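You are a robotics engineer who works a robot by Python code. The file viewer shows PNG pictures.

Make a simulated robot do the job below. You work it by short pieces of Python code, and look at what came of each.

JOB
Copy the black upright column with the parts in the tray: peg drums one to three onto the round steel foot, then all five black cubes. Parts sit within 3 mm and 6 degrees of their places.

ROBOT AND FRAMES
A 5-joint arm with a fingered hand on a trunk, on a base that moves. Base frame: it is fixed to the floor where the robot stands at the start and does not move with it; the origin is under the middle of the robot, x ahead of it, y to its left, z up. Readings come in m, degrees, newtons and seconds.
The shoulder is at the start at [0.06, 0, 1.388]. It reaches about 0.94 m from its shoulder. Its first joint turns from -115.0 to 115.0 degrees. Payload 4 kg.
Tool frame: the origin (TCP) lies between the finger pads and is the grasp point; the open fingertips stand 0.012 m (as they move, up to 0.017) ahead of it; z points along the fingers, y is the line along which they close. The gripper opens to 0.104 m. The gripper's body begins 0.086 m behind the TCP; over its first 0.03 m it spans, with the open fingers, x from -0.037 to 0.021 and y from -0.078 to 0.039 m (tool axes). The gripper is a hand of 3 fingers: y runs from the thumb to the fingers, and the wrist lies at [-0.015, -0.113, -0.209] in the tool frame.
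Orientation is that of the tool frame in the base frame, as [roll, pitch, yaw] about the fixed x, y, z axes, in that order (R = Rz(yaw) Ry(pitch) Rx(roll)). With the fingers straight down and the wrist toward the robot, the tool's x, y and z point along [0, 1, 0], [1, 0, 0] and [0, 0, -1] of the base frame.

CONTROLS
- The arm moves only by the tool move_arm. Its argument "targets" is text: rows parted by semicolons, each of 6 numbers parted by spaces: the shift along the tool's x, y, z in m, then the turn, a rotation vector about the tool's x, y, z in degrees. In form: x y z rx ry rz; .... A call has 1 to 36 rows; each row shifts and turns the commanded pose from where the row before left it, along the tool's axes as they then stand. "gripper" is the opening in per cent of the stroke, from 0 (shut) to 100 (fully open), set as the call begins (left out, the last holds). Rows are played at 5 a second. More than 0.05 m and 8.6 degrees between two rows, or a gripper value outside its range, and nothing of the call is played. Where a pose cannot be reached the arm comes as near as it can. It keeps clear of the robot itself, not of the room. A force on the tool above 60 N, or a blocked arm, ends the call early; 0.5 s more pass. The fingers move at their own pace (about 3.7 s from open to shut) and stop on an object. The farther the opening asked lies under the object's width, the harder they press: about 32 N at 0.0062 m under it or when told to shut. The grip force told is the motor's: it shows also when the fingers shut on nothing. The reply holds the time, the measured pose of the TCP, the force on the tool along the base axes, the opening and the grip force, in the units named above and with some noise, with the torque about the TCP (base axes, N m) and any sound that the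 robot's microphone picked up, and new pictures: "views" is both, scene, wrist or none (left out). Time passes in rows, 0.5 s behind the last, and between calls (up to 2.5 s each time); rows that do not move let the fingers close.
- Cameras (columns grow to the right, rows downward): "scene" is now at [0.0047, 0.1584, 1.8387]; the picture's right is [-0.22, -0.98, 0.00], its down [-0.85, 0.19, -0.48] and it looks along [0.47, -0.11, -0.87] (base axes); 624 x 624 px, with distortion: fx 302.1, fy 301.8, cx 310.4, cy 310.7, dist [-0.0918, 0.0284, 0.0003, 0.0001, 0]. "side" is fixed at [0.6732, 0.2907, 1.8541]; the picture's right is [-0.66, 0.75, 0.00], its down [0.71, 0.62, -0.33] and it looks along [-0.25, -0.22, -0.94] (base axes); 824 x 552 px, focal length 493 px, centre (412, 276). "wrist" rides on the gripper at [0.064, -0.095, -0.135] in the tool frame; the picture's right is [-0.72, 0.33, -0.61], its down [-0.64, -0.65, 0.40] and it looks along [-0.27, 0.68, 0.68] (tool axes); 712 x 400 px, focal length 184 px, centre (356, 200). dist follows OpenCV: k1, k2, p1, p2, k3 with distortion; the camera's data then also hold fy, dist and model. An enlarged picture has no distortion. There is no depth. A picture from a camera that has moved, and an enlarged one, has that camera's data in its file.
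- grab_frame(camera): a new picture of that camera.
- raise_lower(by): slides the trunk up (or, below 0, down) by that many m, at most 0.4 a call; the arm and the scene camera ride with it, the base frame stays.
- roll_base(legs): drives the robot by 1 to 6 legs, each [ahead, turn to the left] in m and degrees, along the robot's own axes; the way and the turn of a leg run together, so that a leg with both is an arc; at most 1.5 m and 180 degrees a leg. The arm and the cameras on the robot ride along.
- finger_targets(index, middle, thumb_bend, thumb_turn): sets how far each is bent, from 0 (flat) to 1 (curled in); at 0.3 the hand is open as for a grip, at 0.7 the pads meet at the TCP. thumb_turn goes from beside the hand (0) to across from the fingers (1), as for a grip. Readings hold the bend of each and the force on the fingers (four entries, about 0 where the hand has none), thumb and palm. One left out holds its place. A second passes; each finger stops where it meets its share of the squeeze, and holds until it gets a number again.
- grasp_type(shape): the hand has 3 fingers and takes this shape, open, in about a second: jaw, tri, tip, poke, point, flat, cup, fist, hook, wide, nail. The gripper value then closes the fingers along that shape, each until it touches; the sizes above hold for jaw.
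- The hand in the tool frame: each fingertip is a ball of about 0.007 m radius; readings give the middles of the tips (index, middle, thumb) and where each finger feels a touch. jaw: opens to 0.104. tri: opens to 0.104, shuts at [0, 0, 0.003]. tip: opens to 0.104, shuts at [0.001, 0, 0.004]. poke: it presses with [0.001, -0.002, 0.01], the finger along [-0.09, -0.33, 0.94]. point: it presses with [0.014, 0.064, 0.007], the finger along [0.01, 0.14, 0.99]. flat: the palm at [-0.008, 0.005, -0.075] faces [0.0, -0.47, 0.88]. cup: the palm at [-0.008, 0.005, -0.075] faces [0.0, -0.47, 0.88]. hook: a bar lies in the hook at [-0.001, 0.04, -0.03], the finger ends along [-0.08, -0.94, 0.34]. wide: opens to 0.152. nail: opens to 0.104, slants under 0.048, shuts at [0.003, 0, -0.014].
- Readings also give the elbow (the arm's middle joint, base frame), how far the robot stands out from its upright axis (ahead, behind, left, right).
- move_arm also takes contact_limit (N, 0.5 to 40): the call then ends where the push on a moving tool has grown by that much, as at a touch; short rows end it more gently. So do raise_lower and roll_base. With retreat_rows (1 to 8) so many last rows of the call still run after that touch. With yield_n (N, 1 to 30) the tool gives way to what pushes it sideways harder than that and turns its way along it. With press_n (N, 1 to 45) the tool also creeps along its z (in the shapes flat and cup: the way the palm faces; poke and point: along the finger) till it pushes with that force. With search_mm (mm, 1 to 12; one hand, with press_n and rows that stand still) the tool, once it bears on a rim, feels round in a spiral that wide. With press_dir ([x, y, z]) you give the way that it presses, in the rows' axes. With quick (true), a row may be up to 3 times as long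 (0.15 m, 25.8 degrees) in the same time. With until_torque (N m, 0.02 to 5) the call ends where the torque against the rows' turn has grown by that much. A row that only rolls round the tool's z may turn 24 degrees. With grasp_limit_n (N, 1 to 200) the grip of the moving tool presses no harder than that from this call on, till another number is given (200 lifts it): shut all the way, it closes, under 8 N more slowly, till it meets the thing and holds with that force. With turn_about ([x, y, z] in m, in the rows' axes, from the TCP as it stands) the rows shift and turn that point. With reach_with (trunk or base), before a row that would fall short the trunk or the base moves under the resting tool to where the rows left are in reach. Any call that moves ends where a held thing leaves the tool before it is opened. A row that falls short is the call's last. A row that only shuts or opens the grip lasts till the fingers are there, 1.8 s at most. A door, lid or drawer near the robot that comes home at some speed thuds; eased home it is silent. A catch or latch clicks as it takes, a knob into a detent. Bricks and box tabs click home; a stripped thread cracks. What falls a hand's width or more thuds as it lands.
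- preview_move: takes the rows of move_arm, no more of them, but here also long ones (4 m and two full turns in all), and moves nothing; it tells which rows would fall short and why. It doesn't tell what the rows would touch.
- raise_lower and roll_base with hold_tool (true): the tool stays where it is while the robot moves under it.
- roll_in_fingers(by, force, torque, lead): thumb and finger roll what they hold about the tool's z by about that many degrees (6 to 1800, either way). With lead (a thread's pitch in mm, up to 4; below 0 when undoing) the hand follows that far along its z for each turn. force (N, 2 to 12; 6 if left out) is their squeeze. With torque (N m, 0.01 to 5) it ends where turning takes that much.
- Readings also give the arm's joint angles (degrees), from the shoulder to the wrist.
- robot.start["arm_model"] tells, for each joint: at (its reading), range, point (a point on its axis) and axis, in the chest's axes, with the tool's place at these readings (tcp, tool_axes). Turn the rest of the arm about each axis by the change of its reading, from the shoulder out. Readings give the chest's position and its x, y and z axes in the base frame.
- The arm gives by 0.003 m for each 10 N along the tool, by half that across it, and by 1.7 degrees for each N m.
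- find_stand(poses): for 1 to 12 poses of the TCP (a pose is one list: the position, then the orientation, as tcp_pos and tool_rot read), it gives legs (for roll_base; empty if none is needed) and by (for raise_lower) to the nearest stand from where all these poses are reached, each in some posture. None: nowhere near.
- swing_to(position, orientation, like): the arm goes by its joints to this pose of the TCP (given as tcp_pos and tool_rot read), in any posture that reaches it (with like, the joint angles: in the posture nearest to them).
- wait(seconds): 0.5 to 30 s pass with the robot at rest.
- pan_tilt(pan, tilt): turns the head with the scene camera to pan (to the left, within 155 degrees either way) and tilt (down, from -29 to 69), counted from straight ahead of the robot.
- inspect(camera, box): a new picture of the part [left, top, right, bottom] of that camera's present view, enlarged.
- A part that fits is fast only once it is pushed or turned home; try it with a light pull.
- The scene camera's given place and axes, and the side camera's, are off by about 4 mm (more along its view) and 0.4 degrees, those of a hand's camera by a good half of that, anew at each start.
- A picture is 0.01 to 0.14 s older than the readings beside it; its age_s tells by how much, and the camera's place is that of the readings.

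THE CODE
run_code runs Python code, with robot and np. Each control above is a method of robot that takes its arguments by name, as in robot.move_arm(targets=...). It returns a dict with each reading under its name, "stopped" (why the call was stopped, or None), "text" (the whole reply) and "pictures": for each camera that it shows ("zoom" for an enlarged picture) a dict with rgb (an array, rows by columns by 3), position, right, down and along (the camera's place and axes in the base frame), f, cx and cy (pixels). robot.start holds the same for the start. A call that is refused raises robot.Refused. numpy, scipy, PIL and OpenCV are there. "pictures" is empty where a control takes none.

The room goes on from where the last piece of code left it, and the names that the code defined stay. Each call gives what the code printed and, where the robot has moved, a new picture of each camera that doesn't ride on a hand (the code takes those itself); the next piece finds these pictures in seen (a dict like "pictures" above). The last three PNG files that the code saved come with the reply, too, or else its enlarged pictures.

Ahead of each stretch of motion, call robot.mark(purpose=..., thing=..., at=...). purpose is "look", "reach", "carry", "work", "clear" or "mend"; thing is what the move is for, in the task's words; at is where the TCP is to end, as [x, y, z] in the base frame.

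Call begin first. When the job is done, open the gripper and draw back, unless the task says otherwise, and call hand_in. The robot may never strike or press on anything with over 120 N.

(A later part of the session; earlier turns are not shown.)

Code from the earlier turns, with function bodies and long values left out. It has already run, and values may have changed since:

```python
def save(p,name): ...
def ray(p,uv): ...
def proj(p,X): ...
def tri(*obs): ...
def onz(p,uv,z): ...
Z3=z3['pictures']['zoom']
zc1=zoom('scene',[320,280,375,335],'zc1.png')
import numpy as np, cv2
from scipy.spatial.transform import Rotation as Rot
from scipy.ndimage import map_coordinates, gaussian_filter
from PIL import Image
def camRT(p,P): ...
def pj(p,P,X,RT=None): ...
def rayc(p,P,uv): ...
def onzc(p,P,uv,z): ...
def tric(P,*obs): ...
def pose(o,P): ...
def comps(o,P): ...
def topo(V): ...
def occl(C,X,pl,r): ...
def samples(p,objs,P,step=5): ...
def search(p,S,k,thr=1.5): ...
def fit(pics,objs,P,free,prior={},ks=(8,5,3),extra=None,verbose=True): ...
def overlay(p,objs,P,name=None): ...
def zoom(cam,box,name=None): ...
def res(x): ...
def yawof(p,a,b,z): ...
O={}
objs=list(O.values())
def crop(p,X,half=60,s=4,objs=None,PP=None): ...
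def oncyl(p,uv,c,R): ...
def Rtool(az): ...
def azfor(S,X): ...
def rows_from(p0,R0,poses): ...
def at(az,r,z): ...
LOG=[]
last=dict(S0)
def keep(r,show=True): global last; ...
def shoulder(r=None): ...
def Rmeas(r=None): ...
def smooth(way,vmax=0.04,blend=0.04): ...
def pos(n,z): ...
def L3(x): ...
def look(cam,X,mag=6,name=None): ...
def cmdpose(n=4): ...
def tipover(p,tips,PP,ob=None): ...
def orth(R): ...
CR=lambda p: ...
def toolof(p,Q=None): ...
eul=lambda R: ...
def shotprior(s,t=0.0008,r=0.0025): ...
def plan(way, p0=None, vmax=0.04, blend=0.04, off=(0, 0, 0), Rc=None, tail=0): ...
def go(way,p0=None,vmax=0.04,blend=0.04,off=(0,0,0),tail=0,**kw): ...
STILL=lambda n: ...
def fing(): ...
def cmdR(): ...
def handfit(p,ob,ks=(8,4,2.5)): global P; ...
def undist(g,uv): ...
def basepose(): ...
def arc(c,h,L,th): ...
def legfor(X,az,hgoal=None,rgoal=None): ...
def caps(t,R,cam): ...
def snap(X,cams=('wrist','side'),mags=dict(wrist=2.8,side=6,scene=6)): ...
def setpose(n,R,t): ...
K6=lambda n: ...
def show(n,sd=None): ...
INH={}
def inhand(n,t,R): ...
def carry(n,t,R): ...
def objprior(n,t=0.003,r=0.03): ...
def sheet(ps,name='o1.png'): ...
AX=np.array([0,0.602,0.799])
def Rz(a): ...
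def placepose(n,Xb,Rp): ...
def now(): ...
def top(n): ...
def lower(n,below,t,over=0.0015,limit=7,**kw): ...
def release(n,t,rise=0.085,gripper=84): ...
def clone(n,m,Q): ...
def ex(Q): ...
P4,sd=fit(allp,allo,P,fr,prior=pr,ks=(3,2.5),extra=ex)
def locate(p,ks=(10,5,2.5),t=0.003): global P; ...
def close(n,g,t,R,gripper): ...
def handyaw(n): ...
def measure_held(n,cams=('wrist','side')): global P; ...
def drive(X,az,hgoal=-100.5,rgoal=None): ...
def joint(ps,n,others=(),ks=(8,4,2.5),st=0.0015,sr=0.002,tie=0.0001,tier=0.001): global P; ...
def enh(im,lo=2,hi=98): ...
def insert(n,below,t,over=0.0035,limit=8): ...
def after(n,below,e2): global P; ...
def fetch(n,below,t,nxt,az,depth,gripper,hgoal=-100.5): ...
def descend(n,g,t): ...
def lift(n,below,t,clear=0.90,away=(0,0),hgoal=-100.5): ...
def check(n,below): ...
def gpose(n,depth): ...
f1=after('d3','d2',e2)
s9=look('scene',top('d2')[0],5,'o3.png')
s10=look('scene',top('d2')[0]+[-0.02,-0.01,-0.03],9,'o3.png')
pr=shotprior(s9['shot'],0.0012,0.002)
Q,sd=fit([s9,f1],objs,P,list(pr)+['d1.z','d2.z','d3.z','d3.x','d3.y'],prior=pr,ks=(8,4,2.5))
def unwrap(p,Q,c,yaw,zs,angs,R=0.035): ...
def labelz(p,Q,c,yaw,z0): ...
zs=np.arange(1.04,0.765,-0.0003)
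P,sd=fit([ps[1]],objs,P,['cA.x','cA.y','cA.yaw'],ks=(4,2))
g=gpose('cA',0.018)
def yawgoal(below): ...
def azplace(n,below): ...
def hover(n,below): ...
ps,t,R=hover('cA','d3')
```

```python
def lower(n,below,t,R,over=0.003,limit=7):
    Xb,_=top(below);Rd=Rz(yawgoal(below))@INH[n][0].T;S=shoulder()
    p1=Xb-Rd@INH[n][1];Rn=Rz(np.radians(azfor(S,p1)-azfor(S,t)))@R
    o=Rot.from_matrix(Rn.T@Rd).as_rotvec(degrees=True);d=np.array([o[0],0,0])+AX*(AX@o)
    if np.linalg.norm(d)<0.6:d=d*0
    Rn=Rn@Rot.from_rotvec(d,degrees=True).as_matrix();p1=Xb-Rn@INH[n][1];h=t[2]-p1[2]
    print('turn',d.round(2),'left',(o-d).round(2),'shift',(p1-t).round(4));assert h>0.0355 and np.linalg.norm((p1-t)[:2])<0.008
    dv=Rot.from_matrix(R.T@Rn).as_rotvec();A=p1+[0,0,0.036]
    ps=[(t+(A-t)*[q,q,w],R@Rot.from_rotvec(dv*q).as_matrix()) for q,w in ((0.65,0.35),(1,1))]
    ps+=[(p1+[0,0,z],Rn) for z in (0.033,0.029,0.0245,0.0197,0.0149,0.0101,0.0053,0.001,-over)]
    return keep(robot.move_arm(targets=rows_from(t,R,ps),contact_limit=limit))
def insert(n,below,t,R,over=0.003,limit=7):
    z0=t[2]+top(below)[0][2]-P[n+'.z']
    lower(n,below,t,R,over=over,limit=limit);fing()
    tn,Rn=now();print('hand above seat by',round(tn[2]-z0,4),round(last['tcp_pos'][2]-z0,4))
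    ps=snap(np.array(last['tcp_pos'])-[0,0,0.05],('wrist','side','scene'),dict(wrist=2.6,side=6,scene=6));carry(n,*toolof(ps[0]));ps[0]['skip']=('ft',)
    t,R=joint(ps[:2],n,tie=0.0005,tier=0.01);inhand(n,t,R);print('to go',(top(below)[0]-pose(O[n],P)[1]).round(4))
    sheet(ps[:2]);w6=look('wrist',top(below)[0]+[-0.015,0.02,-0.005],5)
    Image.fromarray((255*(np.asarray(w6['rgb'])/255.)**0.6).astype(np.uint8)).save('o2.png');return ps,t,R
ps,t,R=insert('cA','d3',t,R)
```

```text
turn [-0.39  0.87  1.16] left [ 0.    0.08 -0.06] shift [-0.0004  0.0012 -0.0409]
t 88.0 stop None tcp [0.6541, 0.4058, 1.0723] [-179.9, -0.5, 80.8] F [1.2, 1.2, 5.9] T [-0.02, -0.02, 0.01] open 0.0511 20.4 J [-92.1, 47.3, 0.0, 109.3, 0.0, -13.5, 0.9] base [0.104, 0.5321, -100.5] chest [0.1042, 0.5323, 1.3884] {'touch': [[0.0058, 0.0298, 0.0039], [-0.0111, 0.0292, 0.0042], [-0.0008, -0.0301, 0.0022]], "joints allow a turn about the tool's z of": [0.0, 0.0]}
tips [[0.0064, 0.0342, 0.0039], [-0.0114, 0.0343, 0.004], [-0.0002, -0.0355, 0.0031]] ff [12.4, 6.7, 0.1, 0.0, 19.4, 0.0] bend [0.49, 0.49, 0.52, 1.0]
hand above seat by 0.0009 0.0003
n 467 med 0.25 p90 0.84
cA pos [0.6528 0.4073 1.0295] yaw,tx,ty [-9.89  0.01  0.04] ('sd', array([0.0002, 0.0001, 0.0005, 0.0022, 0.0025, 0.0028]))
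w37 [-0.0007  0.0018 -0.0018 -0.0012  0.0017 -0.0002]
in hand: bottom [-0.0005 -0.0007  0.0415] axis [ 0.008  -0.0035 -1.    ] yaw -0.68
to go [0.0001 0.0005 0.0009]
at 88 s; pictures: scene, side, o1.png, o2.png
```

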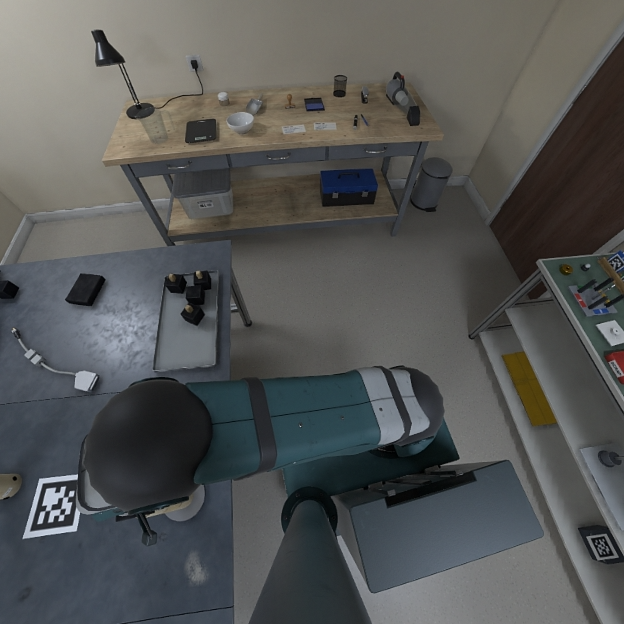

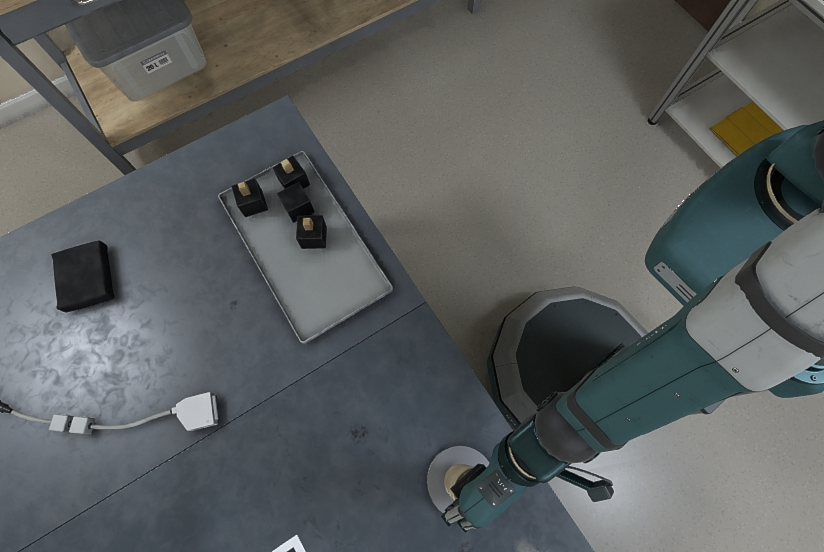

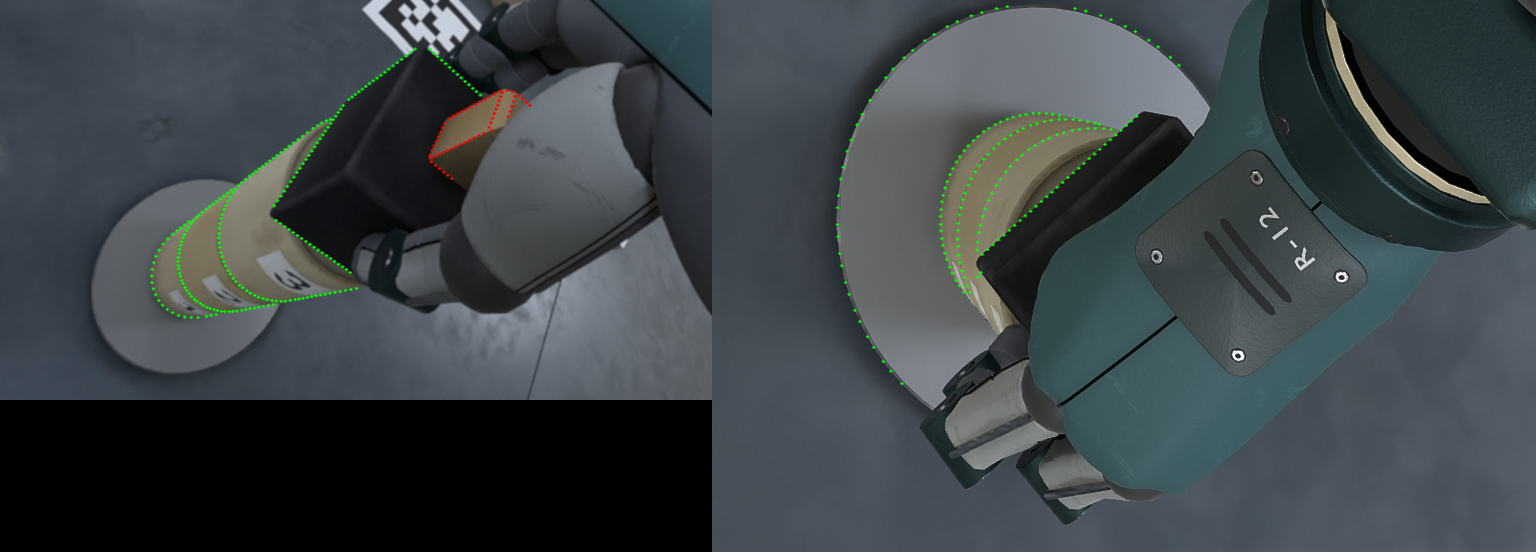

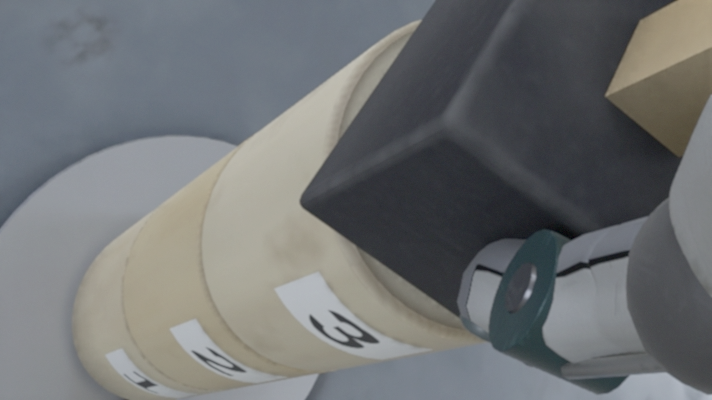

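```python
def drive(X,az,hgoal=-100.5,rgoal=None):
    lg=legfor(X,az,hgoal=hgoal,rgoal=rgoal)
    assert abs(lg[1])<14 and abs(lg[0])<1.0
    c0=basepose()[0];lg[0]=round(lg[0]*0.984,4)
    keep(robot.roll_base(legs=[lg]));print('went',np.linalg.norm(basepose()[0]-c0)/abs(lg[0]),'stand',basepose(),'az',round(azfor(shoulder(),X),2),'wanted',round(az,2),'r',np.linalg.norm(shoulder()-X[:2]).round(3))
    assert last['stopped'] is None
e2,t,g=fetch('cA','d3',t,'cB',np.degrees(P['cB.yaw']),0.018,75)
go([g+[0,0,0.11],g+[0,0,0.07]],p0=t,vmax=0.045)
f1=after('cA','d3',e2)
ps=snap(g,('wrist','side'),dict(wrist=2.4,side=6));t,R=locate(ps[0]);print('off',R.T@(g-t));sheet(ps)
s9=look('scene',top('d3')[0],4,'o3.png');s9['shot']='s%d'%len(LOG)
```

```text
t 91.1 stop None tcp [0.6542, 0.406, 1.1533] [-179.5, -0.6, 80.8] F [0.0, 0.4, 0.3] T [-0.02, 0.0, 0.02] open 0.0801 0.0 J [-92.2, 35.7, 0.0, 111.4, 0.0, -3.7, 1.0] base [0.104, 0.5321, -100.5] chest [0.1046, 0.5321, 1.3883] {"joints allow a turn about the tool's z of": [0.0, 0.0]}
leg [0.2538 0.0155] ends (array([0.0583, 0.2826]), np.float64(-100.5), np.float64(0.5973924286644685)) J1 53.17888410075352
t 93.2 stop None tcp [0.608, 0.1634, 1.1538] [-179.5, -0.7, 80.7] F [0.6, -0.8, 0.4] T [0.02, -0.01, 0.0] open 0.0801 0.0 J [-92.1, 35.7, 0.0, 111.5, 0.0, -3.8, 1.0] base [0.058, 0.2904, -101.0] chest [0.0598, 0.2885, 1.3875] {}
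went 0.9919314544707966 stand (array([0.0598, 0.2885]), np.float64(-100.60874427500987)) az -47.8 wanted -47.32 r 0.601
t 96.4 stop None tcp [0.464, -0.2037, 0.877] [-180.0, 0.0, 42.4] F [0.3, -0.3, -0.5] T [0.01, 0.0, 0.04] open 0.0801 0.1 J [-53.0, 79.8, 0.0, 81.9, 0.0, -18.6, -0.1] base [0.058, 0.2905, -101.0] chest [0.0594, 0.2898, 1.3887] {"joints allow a turn about the tool's z of": [0.0, 0.0]}
n 457 med 0.25 p90 0.75
cA pos [0.6526 0.4075 1.0304] yaw,tx,ty [-9.98  0.    0.  ] 
n 764 med 0.245 p90 0.74
free fit: off seat [-0.0003 -0.0004  0.0001] sd z 0.0004 yaw,tilt [-9.96 -0.05  0.01]
n 171 med 0.204 p90 0.54
w40 [-0.0001  0.0009  0.      0.0015  0.0003  0.0008]
off [-0.002   0.0019  0.0696]
at 96 s; pictures: scene, side, o2.png, o1.png, o3.png
```

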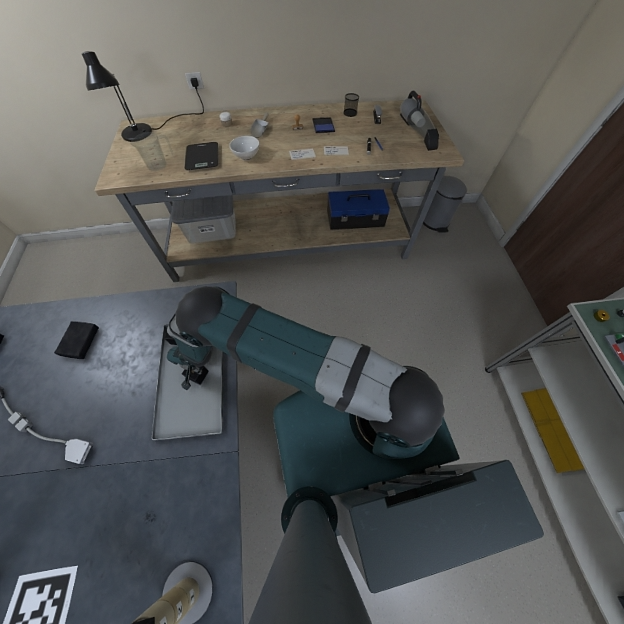

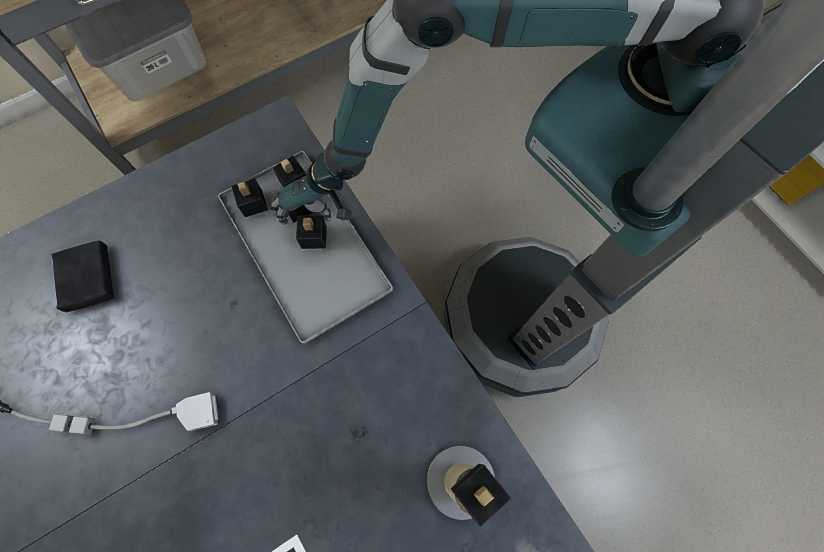

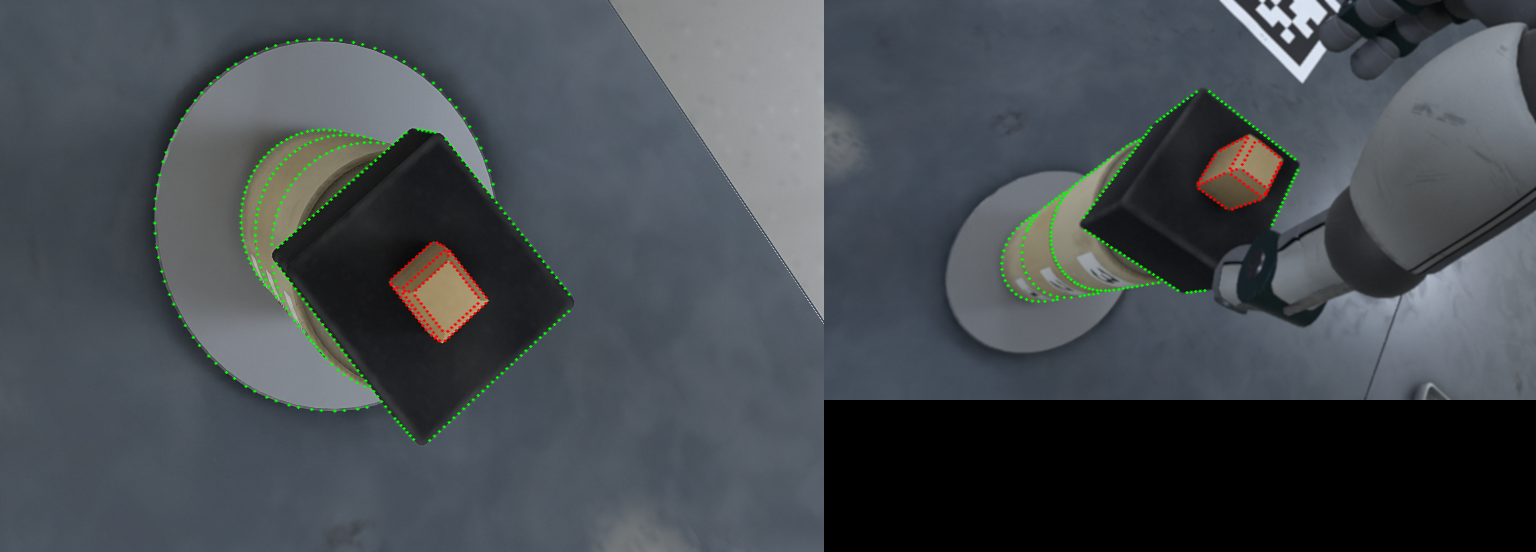

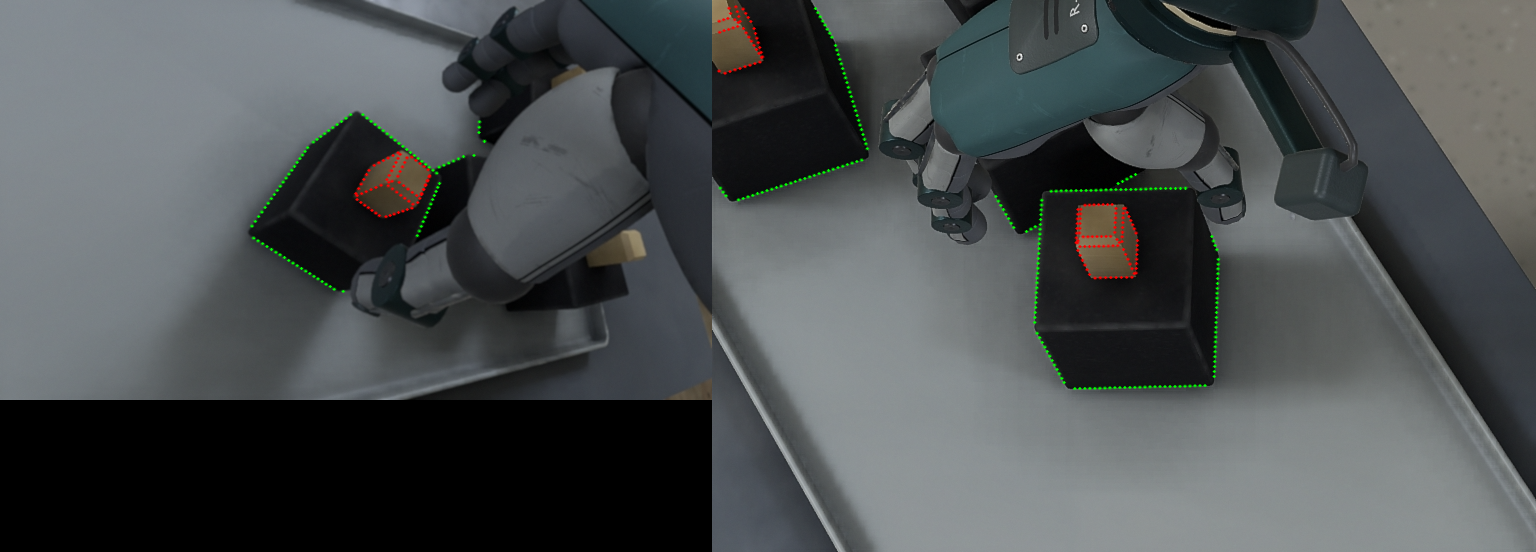

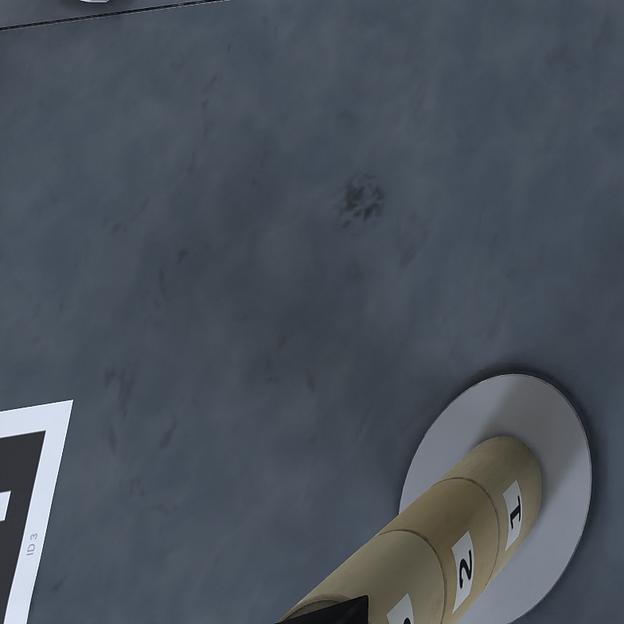

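```python
t,R=descend('cB',g,t)
t,R=close('cB',g,t,R,40)
assert last['finger_force']>12 and last['opening']>0.048
lift('cB','cA',t,clear=0.86)
ps,t,R=measure_held('cB');sheet(ps)
assert P['cB.z']>top('cA')[0][2]+0.05 and abs(handyaw('cB'))<3 and INH['cB'][0][2,2]<-0.999
drive(top('cA')[0],azplace('cB','cA'))
ps,t,R=hover('cB','cA')
```

```text
t 97.9 stop None tcp [0.462, -0.2067, 0.8059] [-179.9, -0.1, 42.0] F [-0.3, -0.7, 0.0] T [0.02, 0.02, 0.01] open 0.0801 0.1 J [-52.6, 92.2, 0.0, 68.8, 0.0, -17.8, -0.1] base [0.058, 0.2905, -101.0] chest [0.0594, 0.2898, 1.3887] {"joints allow a turn about the tool's z of": [0.0, 0.0]}
n 147 med 0.165 p90 0.75
w41 [ 0.0006  0.0014 -0.0008  0.0004 -0.0001  0.0016]
off [ 0.0018  0.0007 -0.0019]
t 99.2 stop None tcp [0.4642, -0.2059, 0.8067] [-179.9, 0.0, 42.1] F [-1.4, 0.0, 0.9] T [-0.03, 0.04, 0.02] open 0.0524 20.4 J [-52.7, 92.0, 0.0, 68.8, 0.0, -17.6, 0.0] base [0.058, 0.2905, -101.0] chest [0.0595, 0.2897, 1.3887] {'mean force': [-0.08, 0.06, 0.12], 'touch': [[0.0061, 0.0291, 0.0043], [-0.0121, 0.0289, 0.004], [-0.0003, -0.0307, 0.0036]], "joints allow a turn about the tool's z of": [0.0, 0.0]}
tips [[0.0053, 0.0342, 0.0048], [-0.0126, 0.0344, 0.0035], [0.0001, -0.0348, 0.0032]] ff [11.8, 8.3, 0.1, 0.0, 20.2, 0.0] bend [0.49, 0.5, 0.5, 1.0]
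n 142 med 0.496 p90 1.48
w42 [-0.0011  0.0024 -0.0013  0.0005  0.0001  0.0015]
in hand: bottom [-0.     -0.0003  0.0416] axis [-0.0008 -0.0028 -1.    ] yaw 0.5
leg [-0.2624  0.1031] ends (array([0.1076, 0.5477]), np.float64(-100.5), np.float64(0.5618422665806766)) J1 90.55630238324805
carry pose [0.6043 0.1486 1.1942]
t 102.8 stop None tcp [0.6075, 0.1475, 1.1923] [-179.9, 0.2, 80.0] F [-0.2, -0.9, -0.5] T [0.01, 0.05, -0.04] open 0.0505 19.5 J [-90.4, 30.9, 0.0, 111.4, 0.0, 0.7, -0.3] base [0.058, 0.2905, -101.0] chest [0.0597, 0.2899, 1.3887] {'touch': [[0.0062, 0.0292, 0.0049], [-0.0111, 0.0285, 0.0041], [-0.0017, -0.031, 0.0033]], "joints allow a turn about the tool's z of": [0.0, 0.0]}
tips [[0.0062, 0.033, 0.004], [-0.0109, 0.0324, 0.004], [-0.0014, -0.0347, 0.0028]] ff [10.7, 9.1, 0.0, 0.0, 19.8, 0.1] bend [0.5, 0.5, 0.52, 1.0]
n 209 med 0.052 p90 0.5
cB pos [0.6081 0.1482 1.1534] yaw,tx,ty [-10.3    0.23  -0.12] ('sd', array([0.0001, 0.0002, 0.0009, 0.0021, 0.0025, 0.0018]))
in hand: bottom [ 0.0005 -0.0014  0.041 ] axis [-0.007  -0.0041 -1.    ] yaw -0.36
leg [-0.2584  0.1087] ends (array([0.107, 0.544]), np.float64(-100.5), np.float64(0.5618296151401868)) J1 90.94091471779501
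t 104.5 stop None tcp [0.6558, 0.4037, 1.1926] [179.9, 0.3, 80.6] F [0.4, -0.2, 0.0] T [-0.04, -0.01, -0.04] open 0.0505 20.8 J [-90.4, 31.0, 0.0, 111.4, 0.0, 0.6, -0.2] base [0.1024, 0.5395, -100.3] chest [0.1056, 0.5423, 1.3875] {'touch': [[0.0058, 0.0291, 0.004], [-0.0108, 0.0291, 0.0043], [-0.0016, -0.0308, 0.0026]]}
went 1.0088069487947982 stand (array([0.1056, 0.5423]), np.float64(-100.10754949703603)) az -9.37 wanted -9.56 r 0.563
wanted [ 0.24 -0.4  -0.36] left over [ 0.   -0.08  0.06]
t 105.6 stop None tcp [0.6535, 0.4042, 1.1723] [179.9, 0.3, 80.9] F [0.7, -0.1, -0.9] T [0.02, 0.03, 0.01] open 0.0505 20.2 J [-90.7, 33.2, 0.0, 112.0, 0.0, -2.2, -0.3] base [0.1024, 0.5395, -100.3] chest [0.1054, 0.5399, 1.3888] {'touch': [[0.0057, 0.0289, 0.0034], [-0.0117, 0.029, 0.0038], [-0.0018, -0.031, 0.0029]], "joints allow a turn about the tool's z of": [0.0, 0.0]}
cB pos [0.653  0.4042 1.1323] yaw,tx,ty [-9.5  0.1 -0.1] 
n 306 med 0.253 p90 0.64
cB pos [0.6526 0.4064 1.1323] yaw,tx,ty [-9.59  0.19  0.  ] ('sd', array([0.0003, 0.0002, 0.0006, 0.0041, 0.0024, 0.0036]))
w45 [-0.0002  0.0019  0.0001  0.0006  0.0008  0.0005]
to go [-0.      0.0011 -0.0418] yaw diff 0.39
n 534 med 0.25 p90 0.72
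cB pos [0.6528 0.4061 1.1317] yaw,tx,ty [-9.58  0.21 -0.03] ('sd', array([0.0002, 0.0001, 0.0004, 0.0029, 0.0024, 0.0034]))
w45 [-0.0001  0.0016 -0.0004  0.0013  0.0008  0.0005]
to go [-0.0002  0.0014 -0.0412] yaw diff 0.4
in hand: bottom [ 0.0005 -0.0014  0.041 ] axis [-0.0075 -0.0036 -1.    ] yaw -0.47
at 106 s; pictures: scene, side, o1.png, o2.png
```

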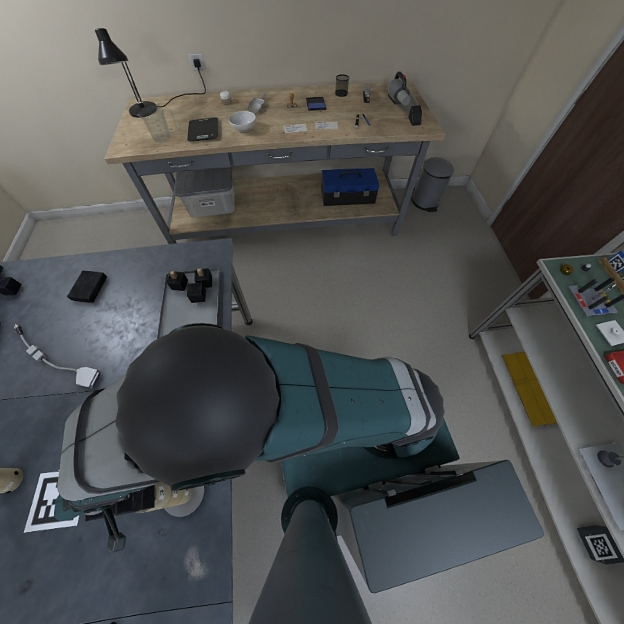

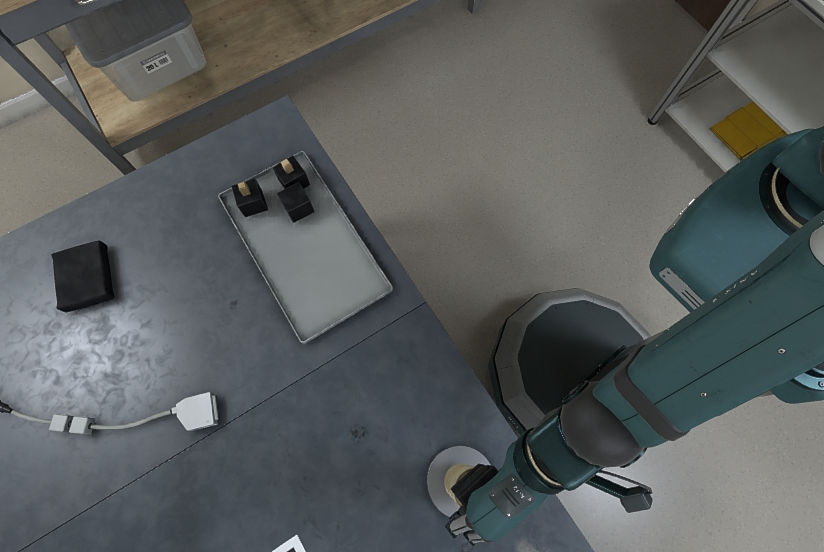

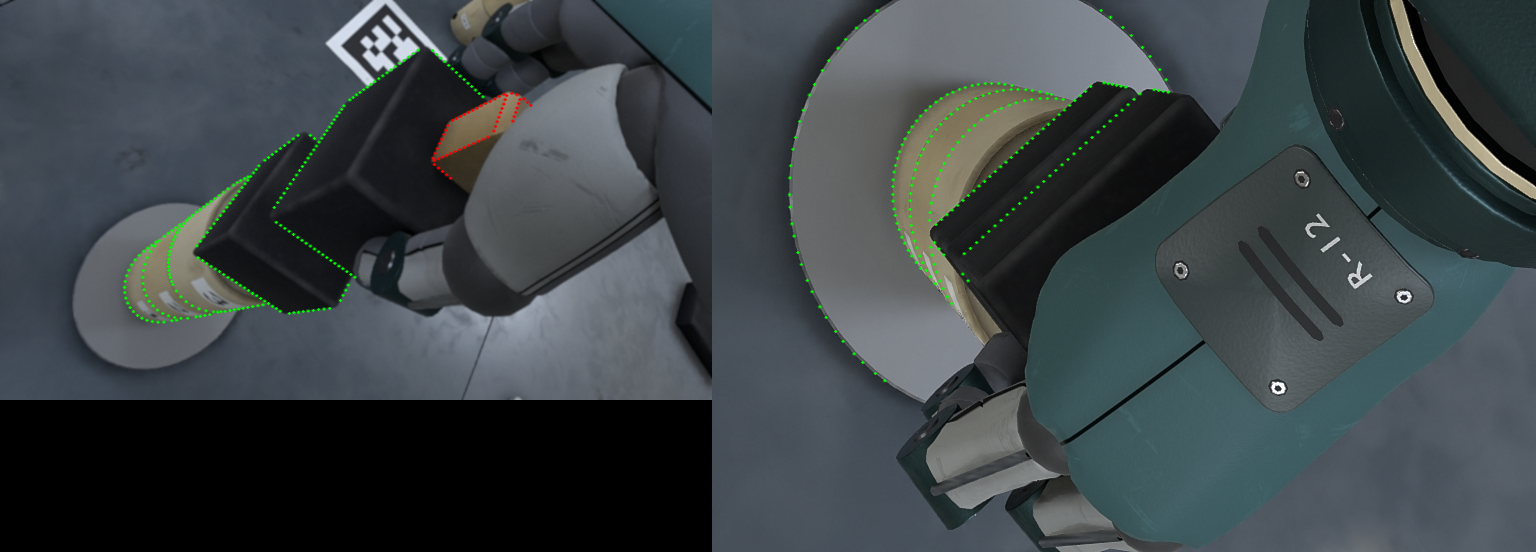

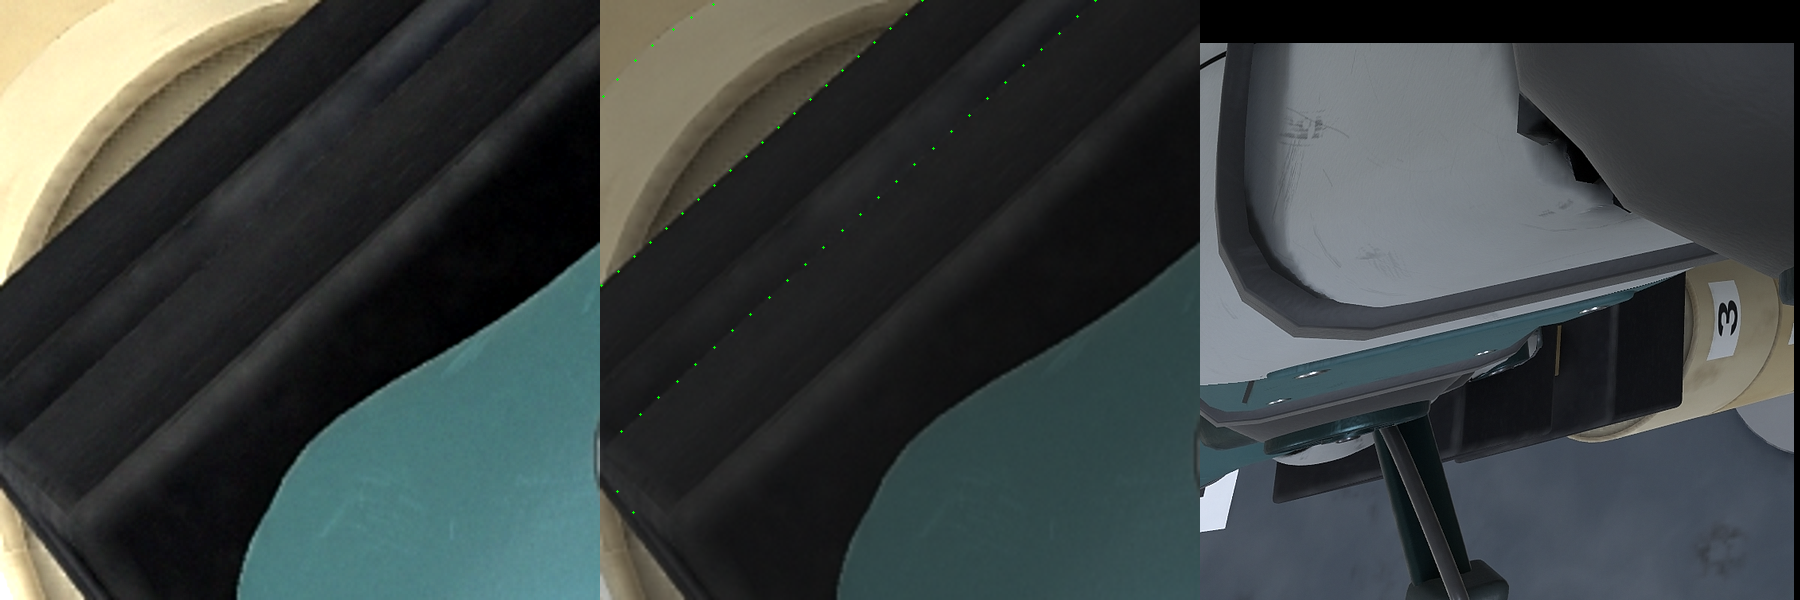

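```python
ps,t,R=insert('cB','cA',t,R)
S=shoulder();tt=np.array(last['tcp_pos']);Rc=cmdR()
print(robot.preview_move(targets=rows_from(tt,Rc,[(np.r_[tt[:2],z],Rtool(azfor(S,tt))) for z in (1.25,1.3,1.35,1.38,1.41)]))['text'])
```

```text
turn [-0. -0. -0.] left [-0.   -0.21 -0.05] shift [-0.0002  0.0014 -0.0412]
t 108.2 stop None tcp [0.6525, 0.4053, 1.1309] [179.9, 0.3, 80.9] F [-0.1, -0.3, 3.4] T [0.02, 0.03, 0.0] open 0.0507 20.0 J [-90.8, 38.8, 0.0, 111.4, 0.0, -7.3, -0.2] base [0.1024, 0.5395, -100.3] chest [0.105, 0.5404, 1.3889] {'touch': [[0.0062, 0.0287, 0.0039], [-0.0102, 0.0289, 0.0036], [-0.0001, -0.0311, 0.0037]], "joints allow a turn about the tool's z of": [0.0, 0.0]}
tips [[0.0062, 0.033, 0.004], [-0.0109, 0.0324, 0.004], [0.0004, -0.0362, 0.0035]] ff [10.5, 9.1, 0.0, 0.0, 19.7, 0.0] bend [0.5, 0.5, 0.52, 1.0]
hand above seat by 0.0016 -0.0006
n 547 med 0.402 p90 1.24
cB pos [0.652  0.4073 1.0876] yaw,tx,ty [-9.51  0.69  1.07] ('sd', array([0.0002, 0.0001, 0.0005, 0.0035, 0.0033, 0.0033]))
w46 [ 0.0014 -0.0004 -0.004   0.0013  0.0025  0.0011]
in hand: bottom [ 0.0008 -0.0025  0.0413] axis [-0.0115  0.0176 -0.9998] yaw -0.5
to go [0.0006 0.0002 0.003 ]
every row is in reach
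fingertips at the last pose, as now bent (base frame): [[0.686, 0.406, 1.404], [0.683, 0.389, 1.404], [0.618, 0.411, 1.405]]
at 108 s; pictures: scene, side, o1.png, o2.png
```

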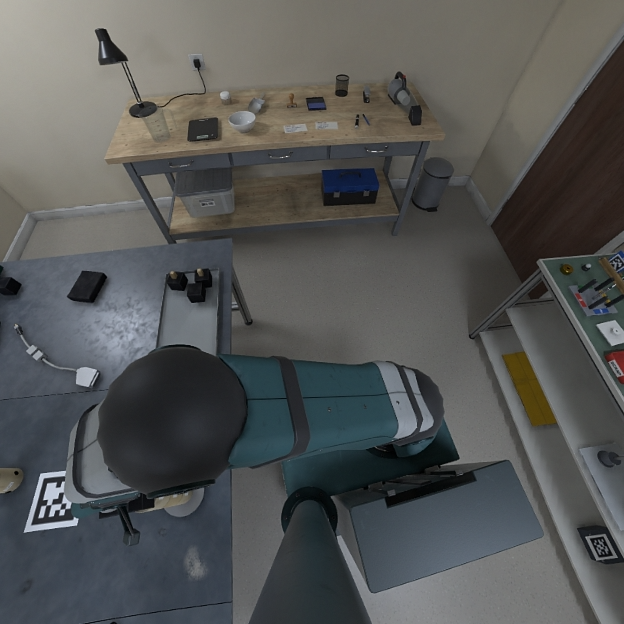

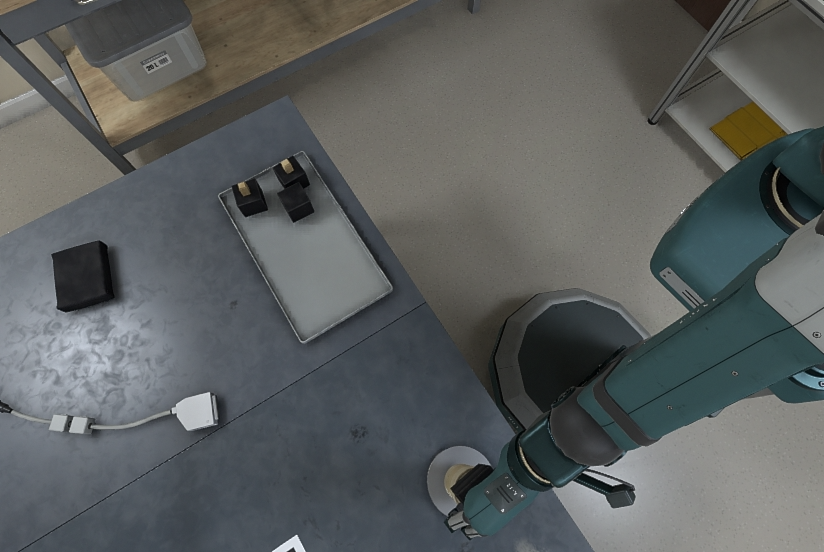

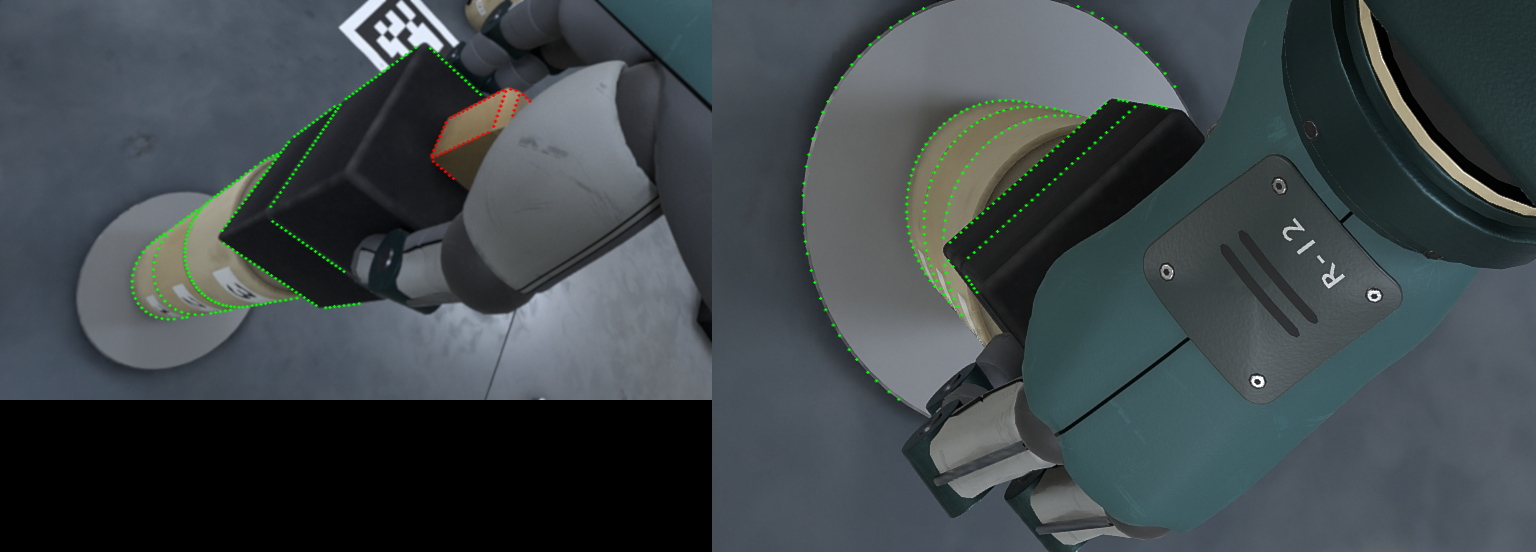

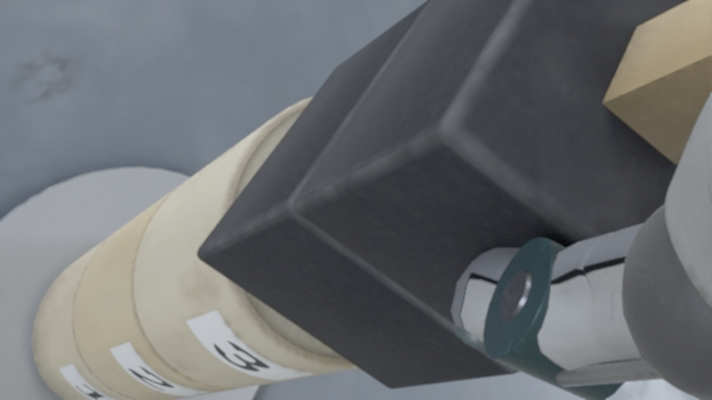

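```python
e2,t,g=fetch('cB','cA',t,'cE',np.degrees(P['cE.yaw']),0.018,75)
go([g+[0,0,0.11],g+[0,0,0.07]],p0=t,vmax=0.045)
f1=after('cB','cA',e2)
ps=snap(g,('wrist','side'),dict(wrist=2.4,side=6));t,R=locate(ps[0]);print('off',R.T@(g-t));sheet(ps)
```

```text
t 110.8 stop None tcp [0.6544, 0.405, 1.2154] [179.9, 0.2, 80.9] F [-1.0, -0.5, -0.2] T [-0.03, 0.03, 0.0] open 0.0805 0.1 J [-90.8, 28.0, 0.0, 111.6, 0.0, 3.4, -0.2] base [0.1024, 0.5395, -100.3] chest [0.1056, 0.5401, 1.3888] {"joints allow a turn about the tool's z of": [0.0, 0.0]}
leg [ 0.6143 -0.3925] ends (array([-0.0043, -0.0643]), np.float64(-100.5), np.float64(0.5747324116352157)) J1 72.25888031949032
t 114.4 stop None tcp [0.5451, -0.207, 1.2162] [179.9, 0.3, 80.9] F [0.1, -0.7, 0.6] T [-0.05, 0.01, -0.03] open 0.0805 0.0 J [-90.8, 28.0, 0.0, 111.6, 0.0, 3.4, -0.3] base [-0.0023, -0.071, -100.0] chest [-0.0043, -0.0712, 1.3884] {}
went 1.0274613638731416 stand (array([-0.0043, -0.0712]), np.float64(-100.09626801911568)) az -27.64 wanted -28.24 r 0.571
t 117.1 stop None tcp [0.4966, -0.3793, 0.8771] [-179.9, -0.1, 62.5] F [-0.3, 0.6, 0.0] T [0.01, -0.01, 0.0] open 0.0805 0.0 J [-72.7, 77.6, 0.0, 89.6, 0.0, -24.1, 0.1] base [-0.0023, -0.0708, -100.0] chest [-0.0044, -0.0717, 1.3884] {"joints allow a turn about the tool's z of": [0.0, 0.0]}
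n 504 med 0.25 p90 0.95
cB pos [0.6525 0.4077 1.0905] yaw,tx,ty [-9.73  0.    0.  ] 
n 845 med 0.25 p90 1.0
free fit: off seat [-0.0001  0.      0.0006] sd z 0.0004 yaw,tilt [-9.69 -0.08  0.05]
n 214 med 0.239 p90 0.5
w49 [ 0.001   0.0013 -0.0001  0.0007  0.0012  0.0014]
off [-0.002   0.0023  0.0697]
at 117 s; pictures: scene, side, o2.png, o1.png
```

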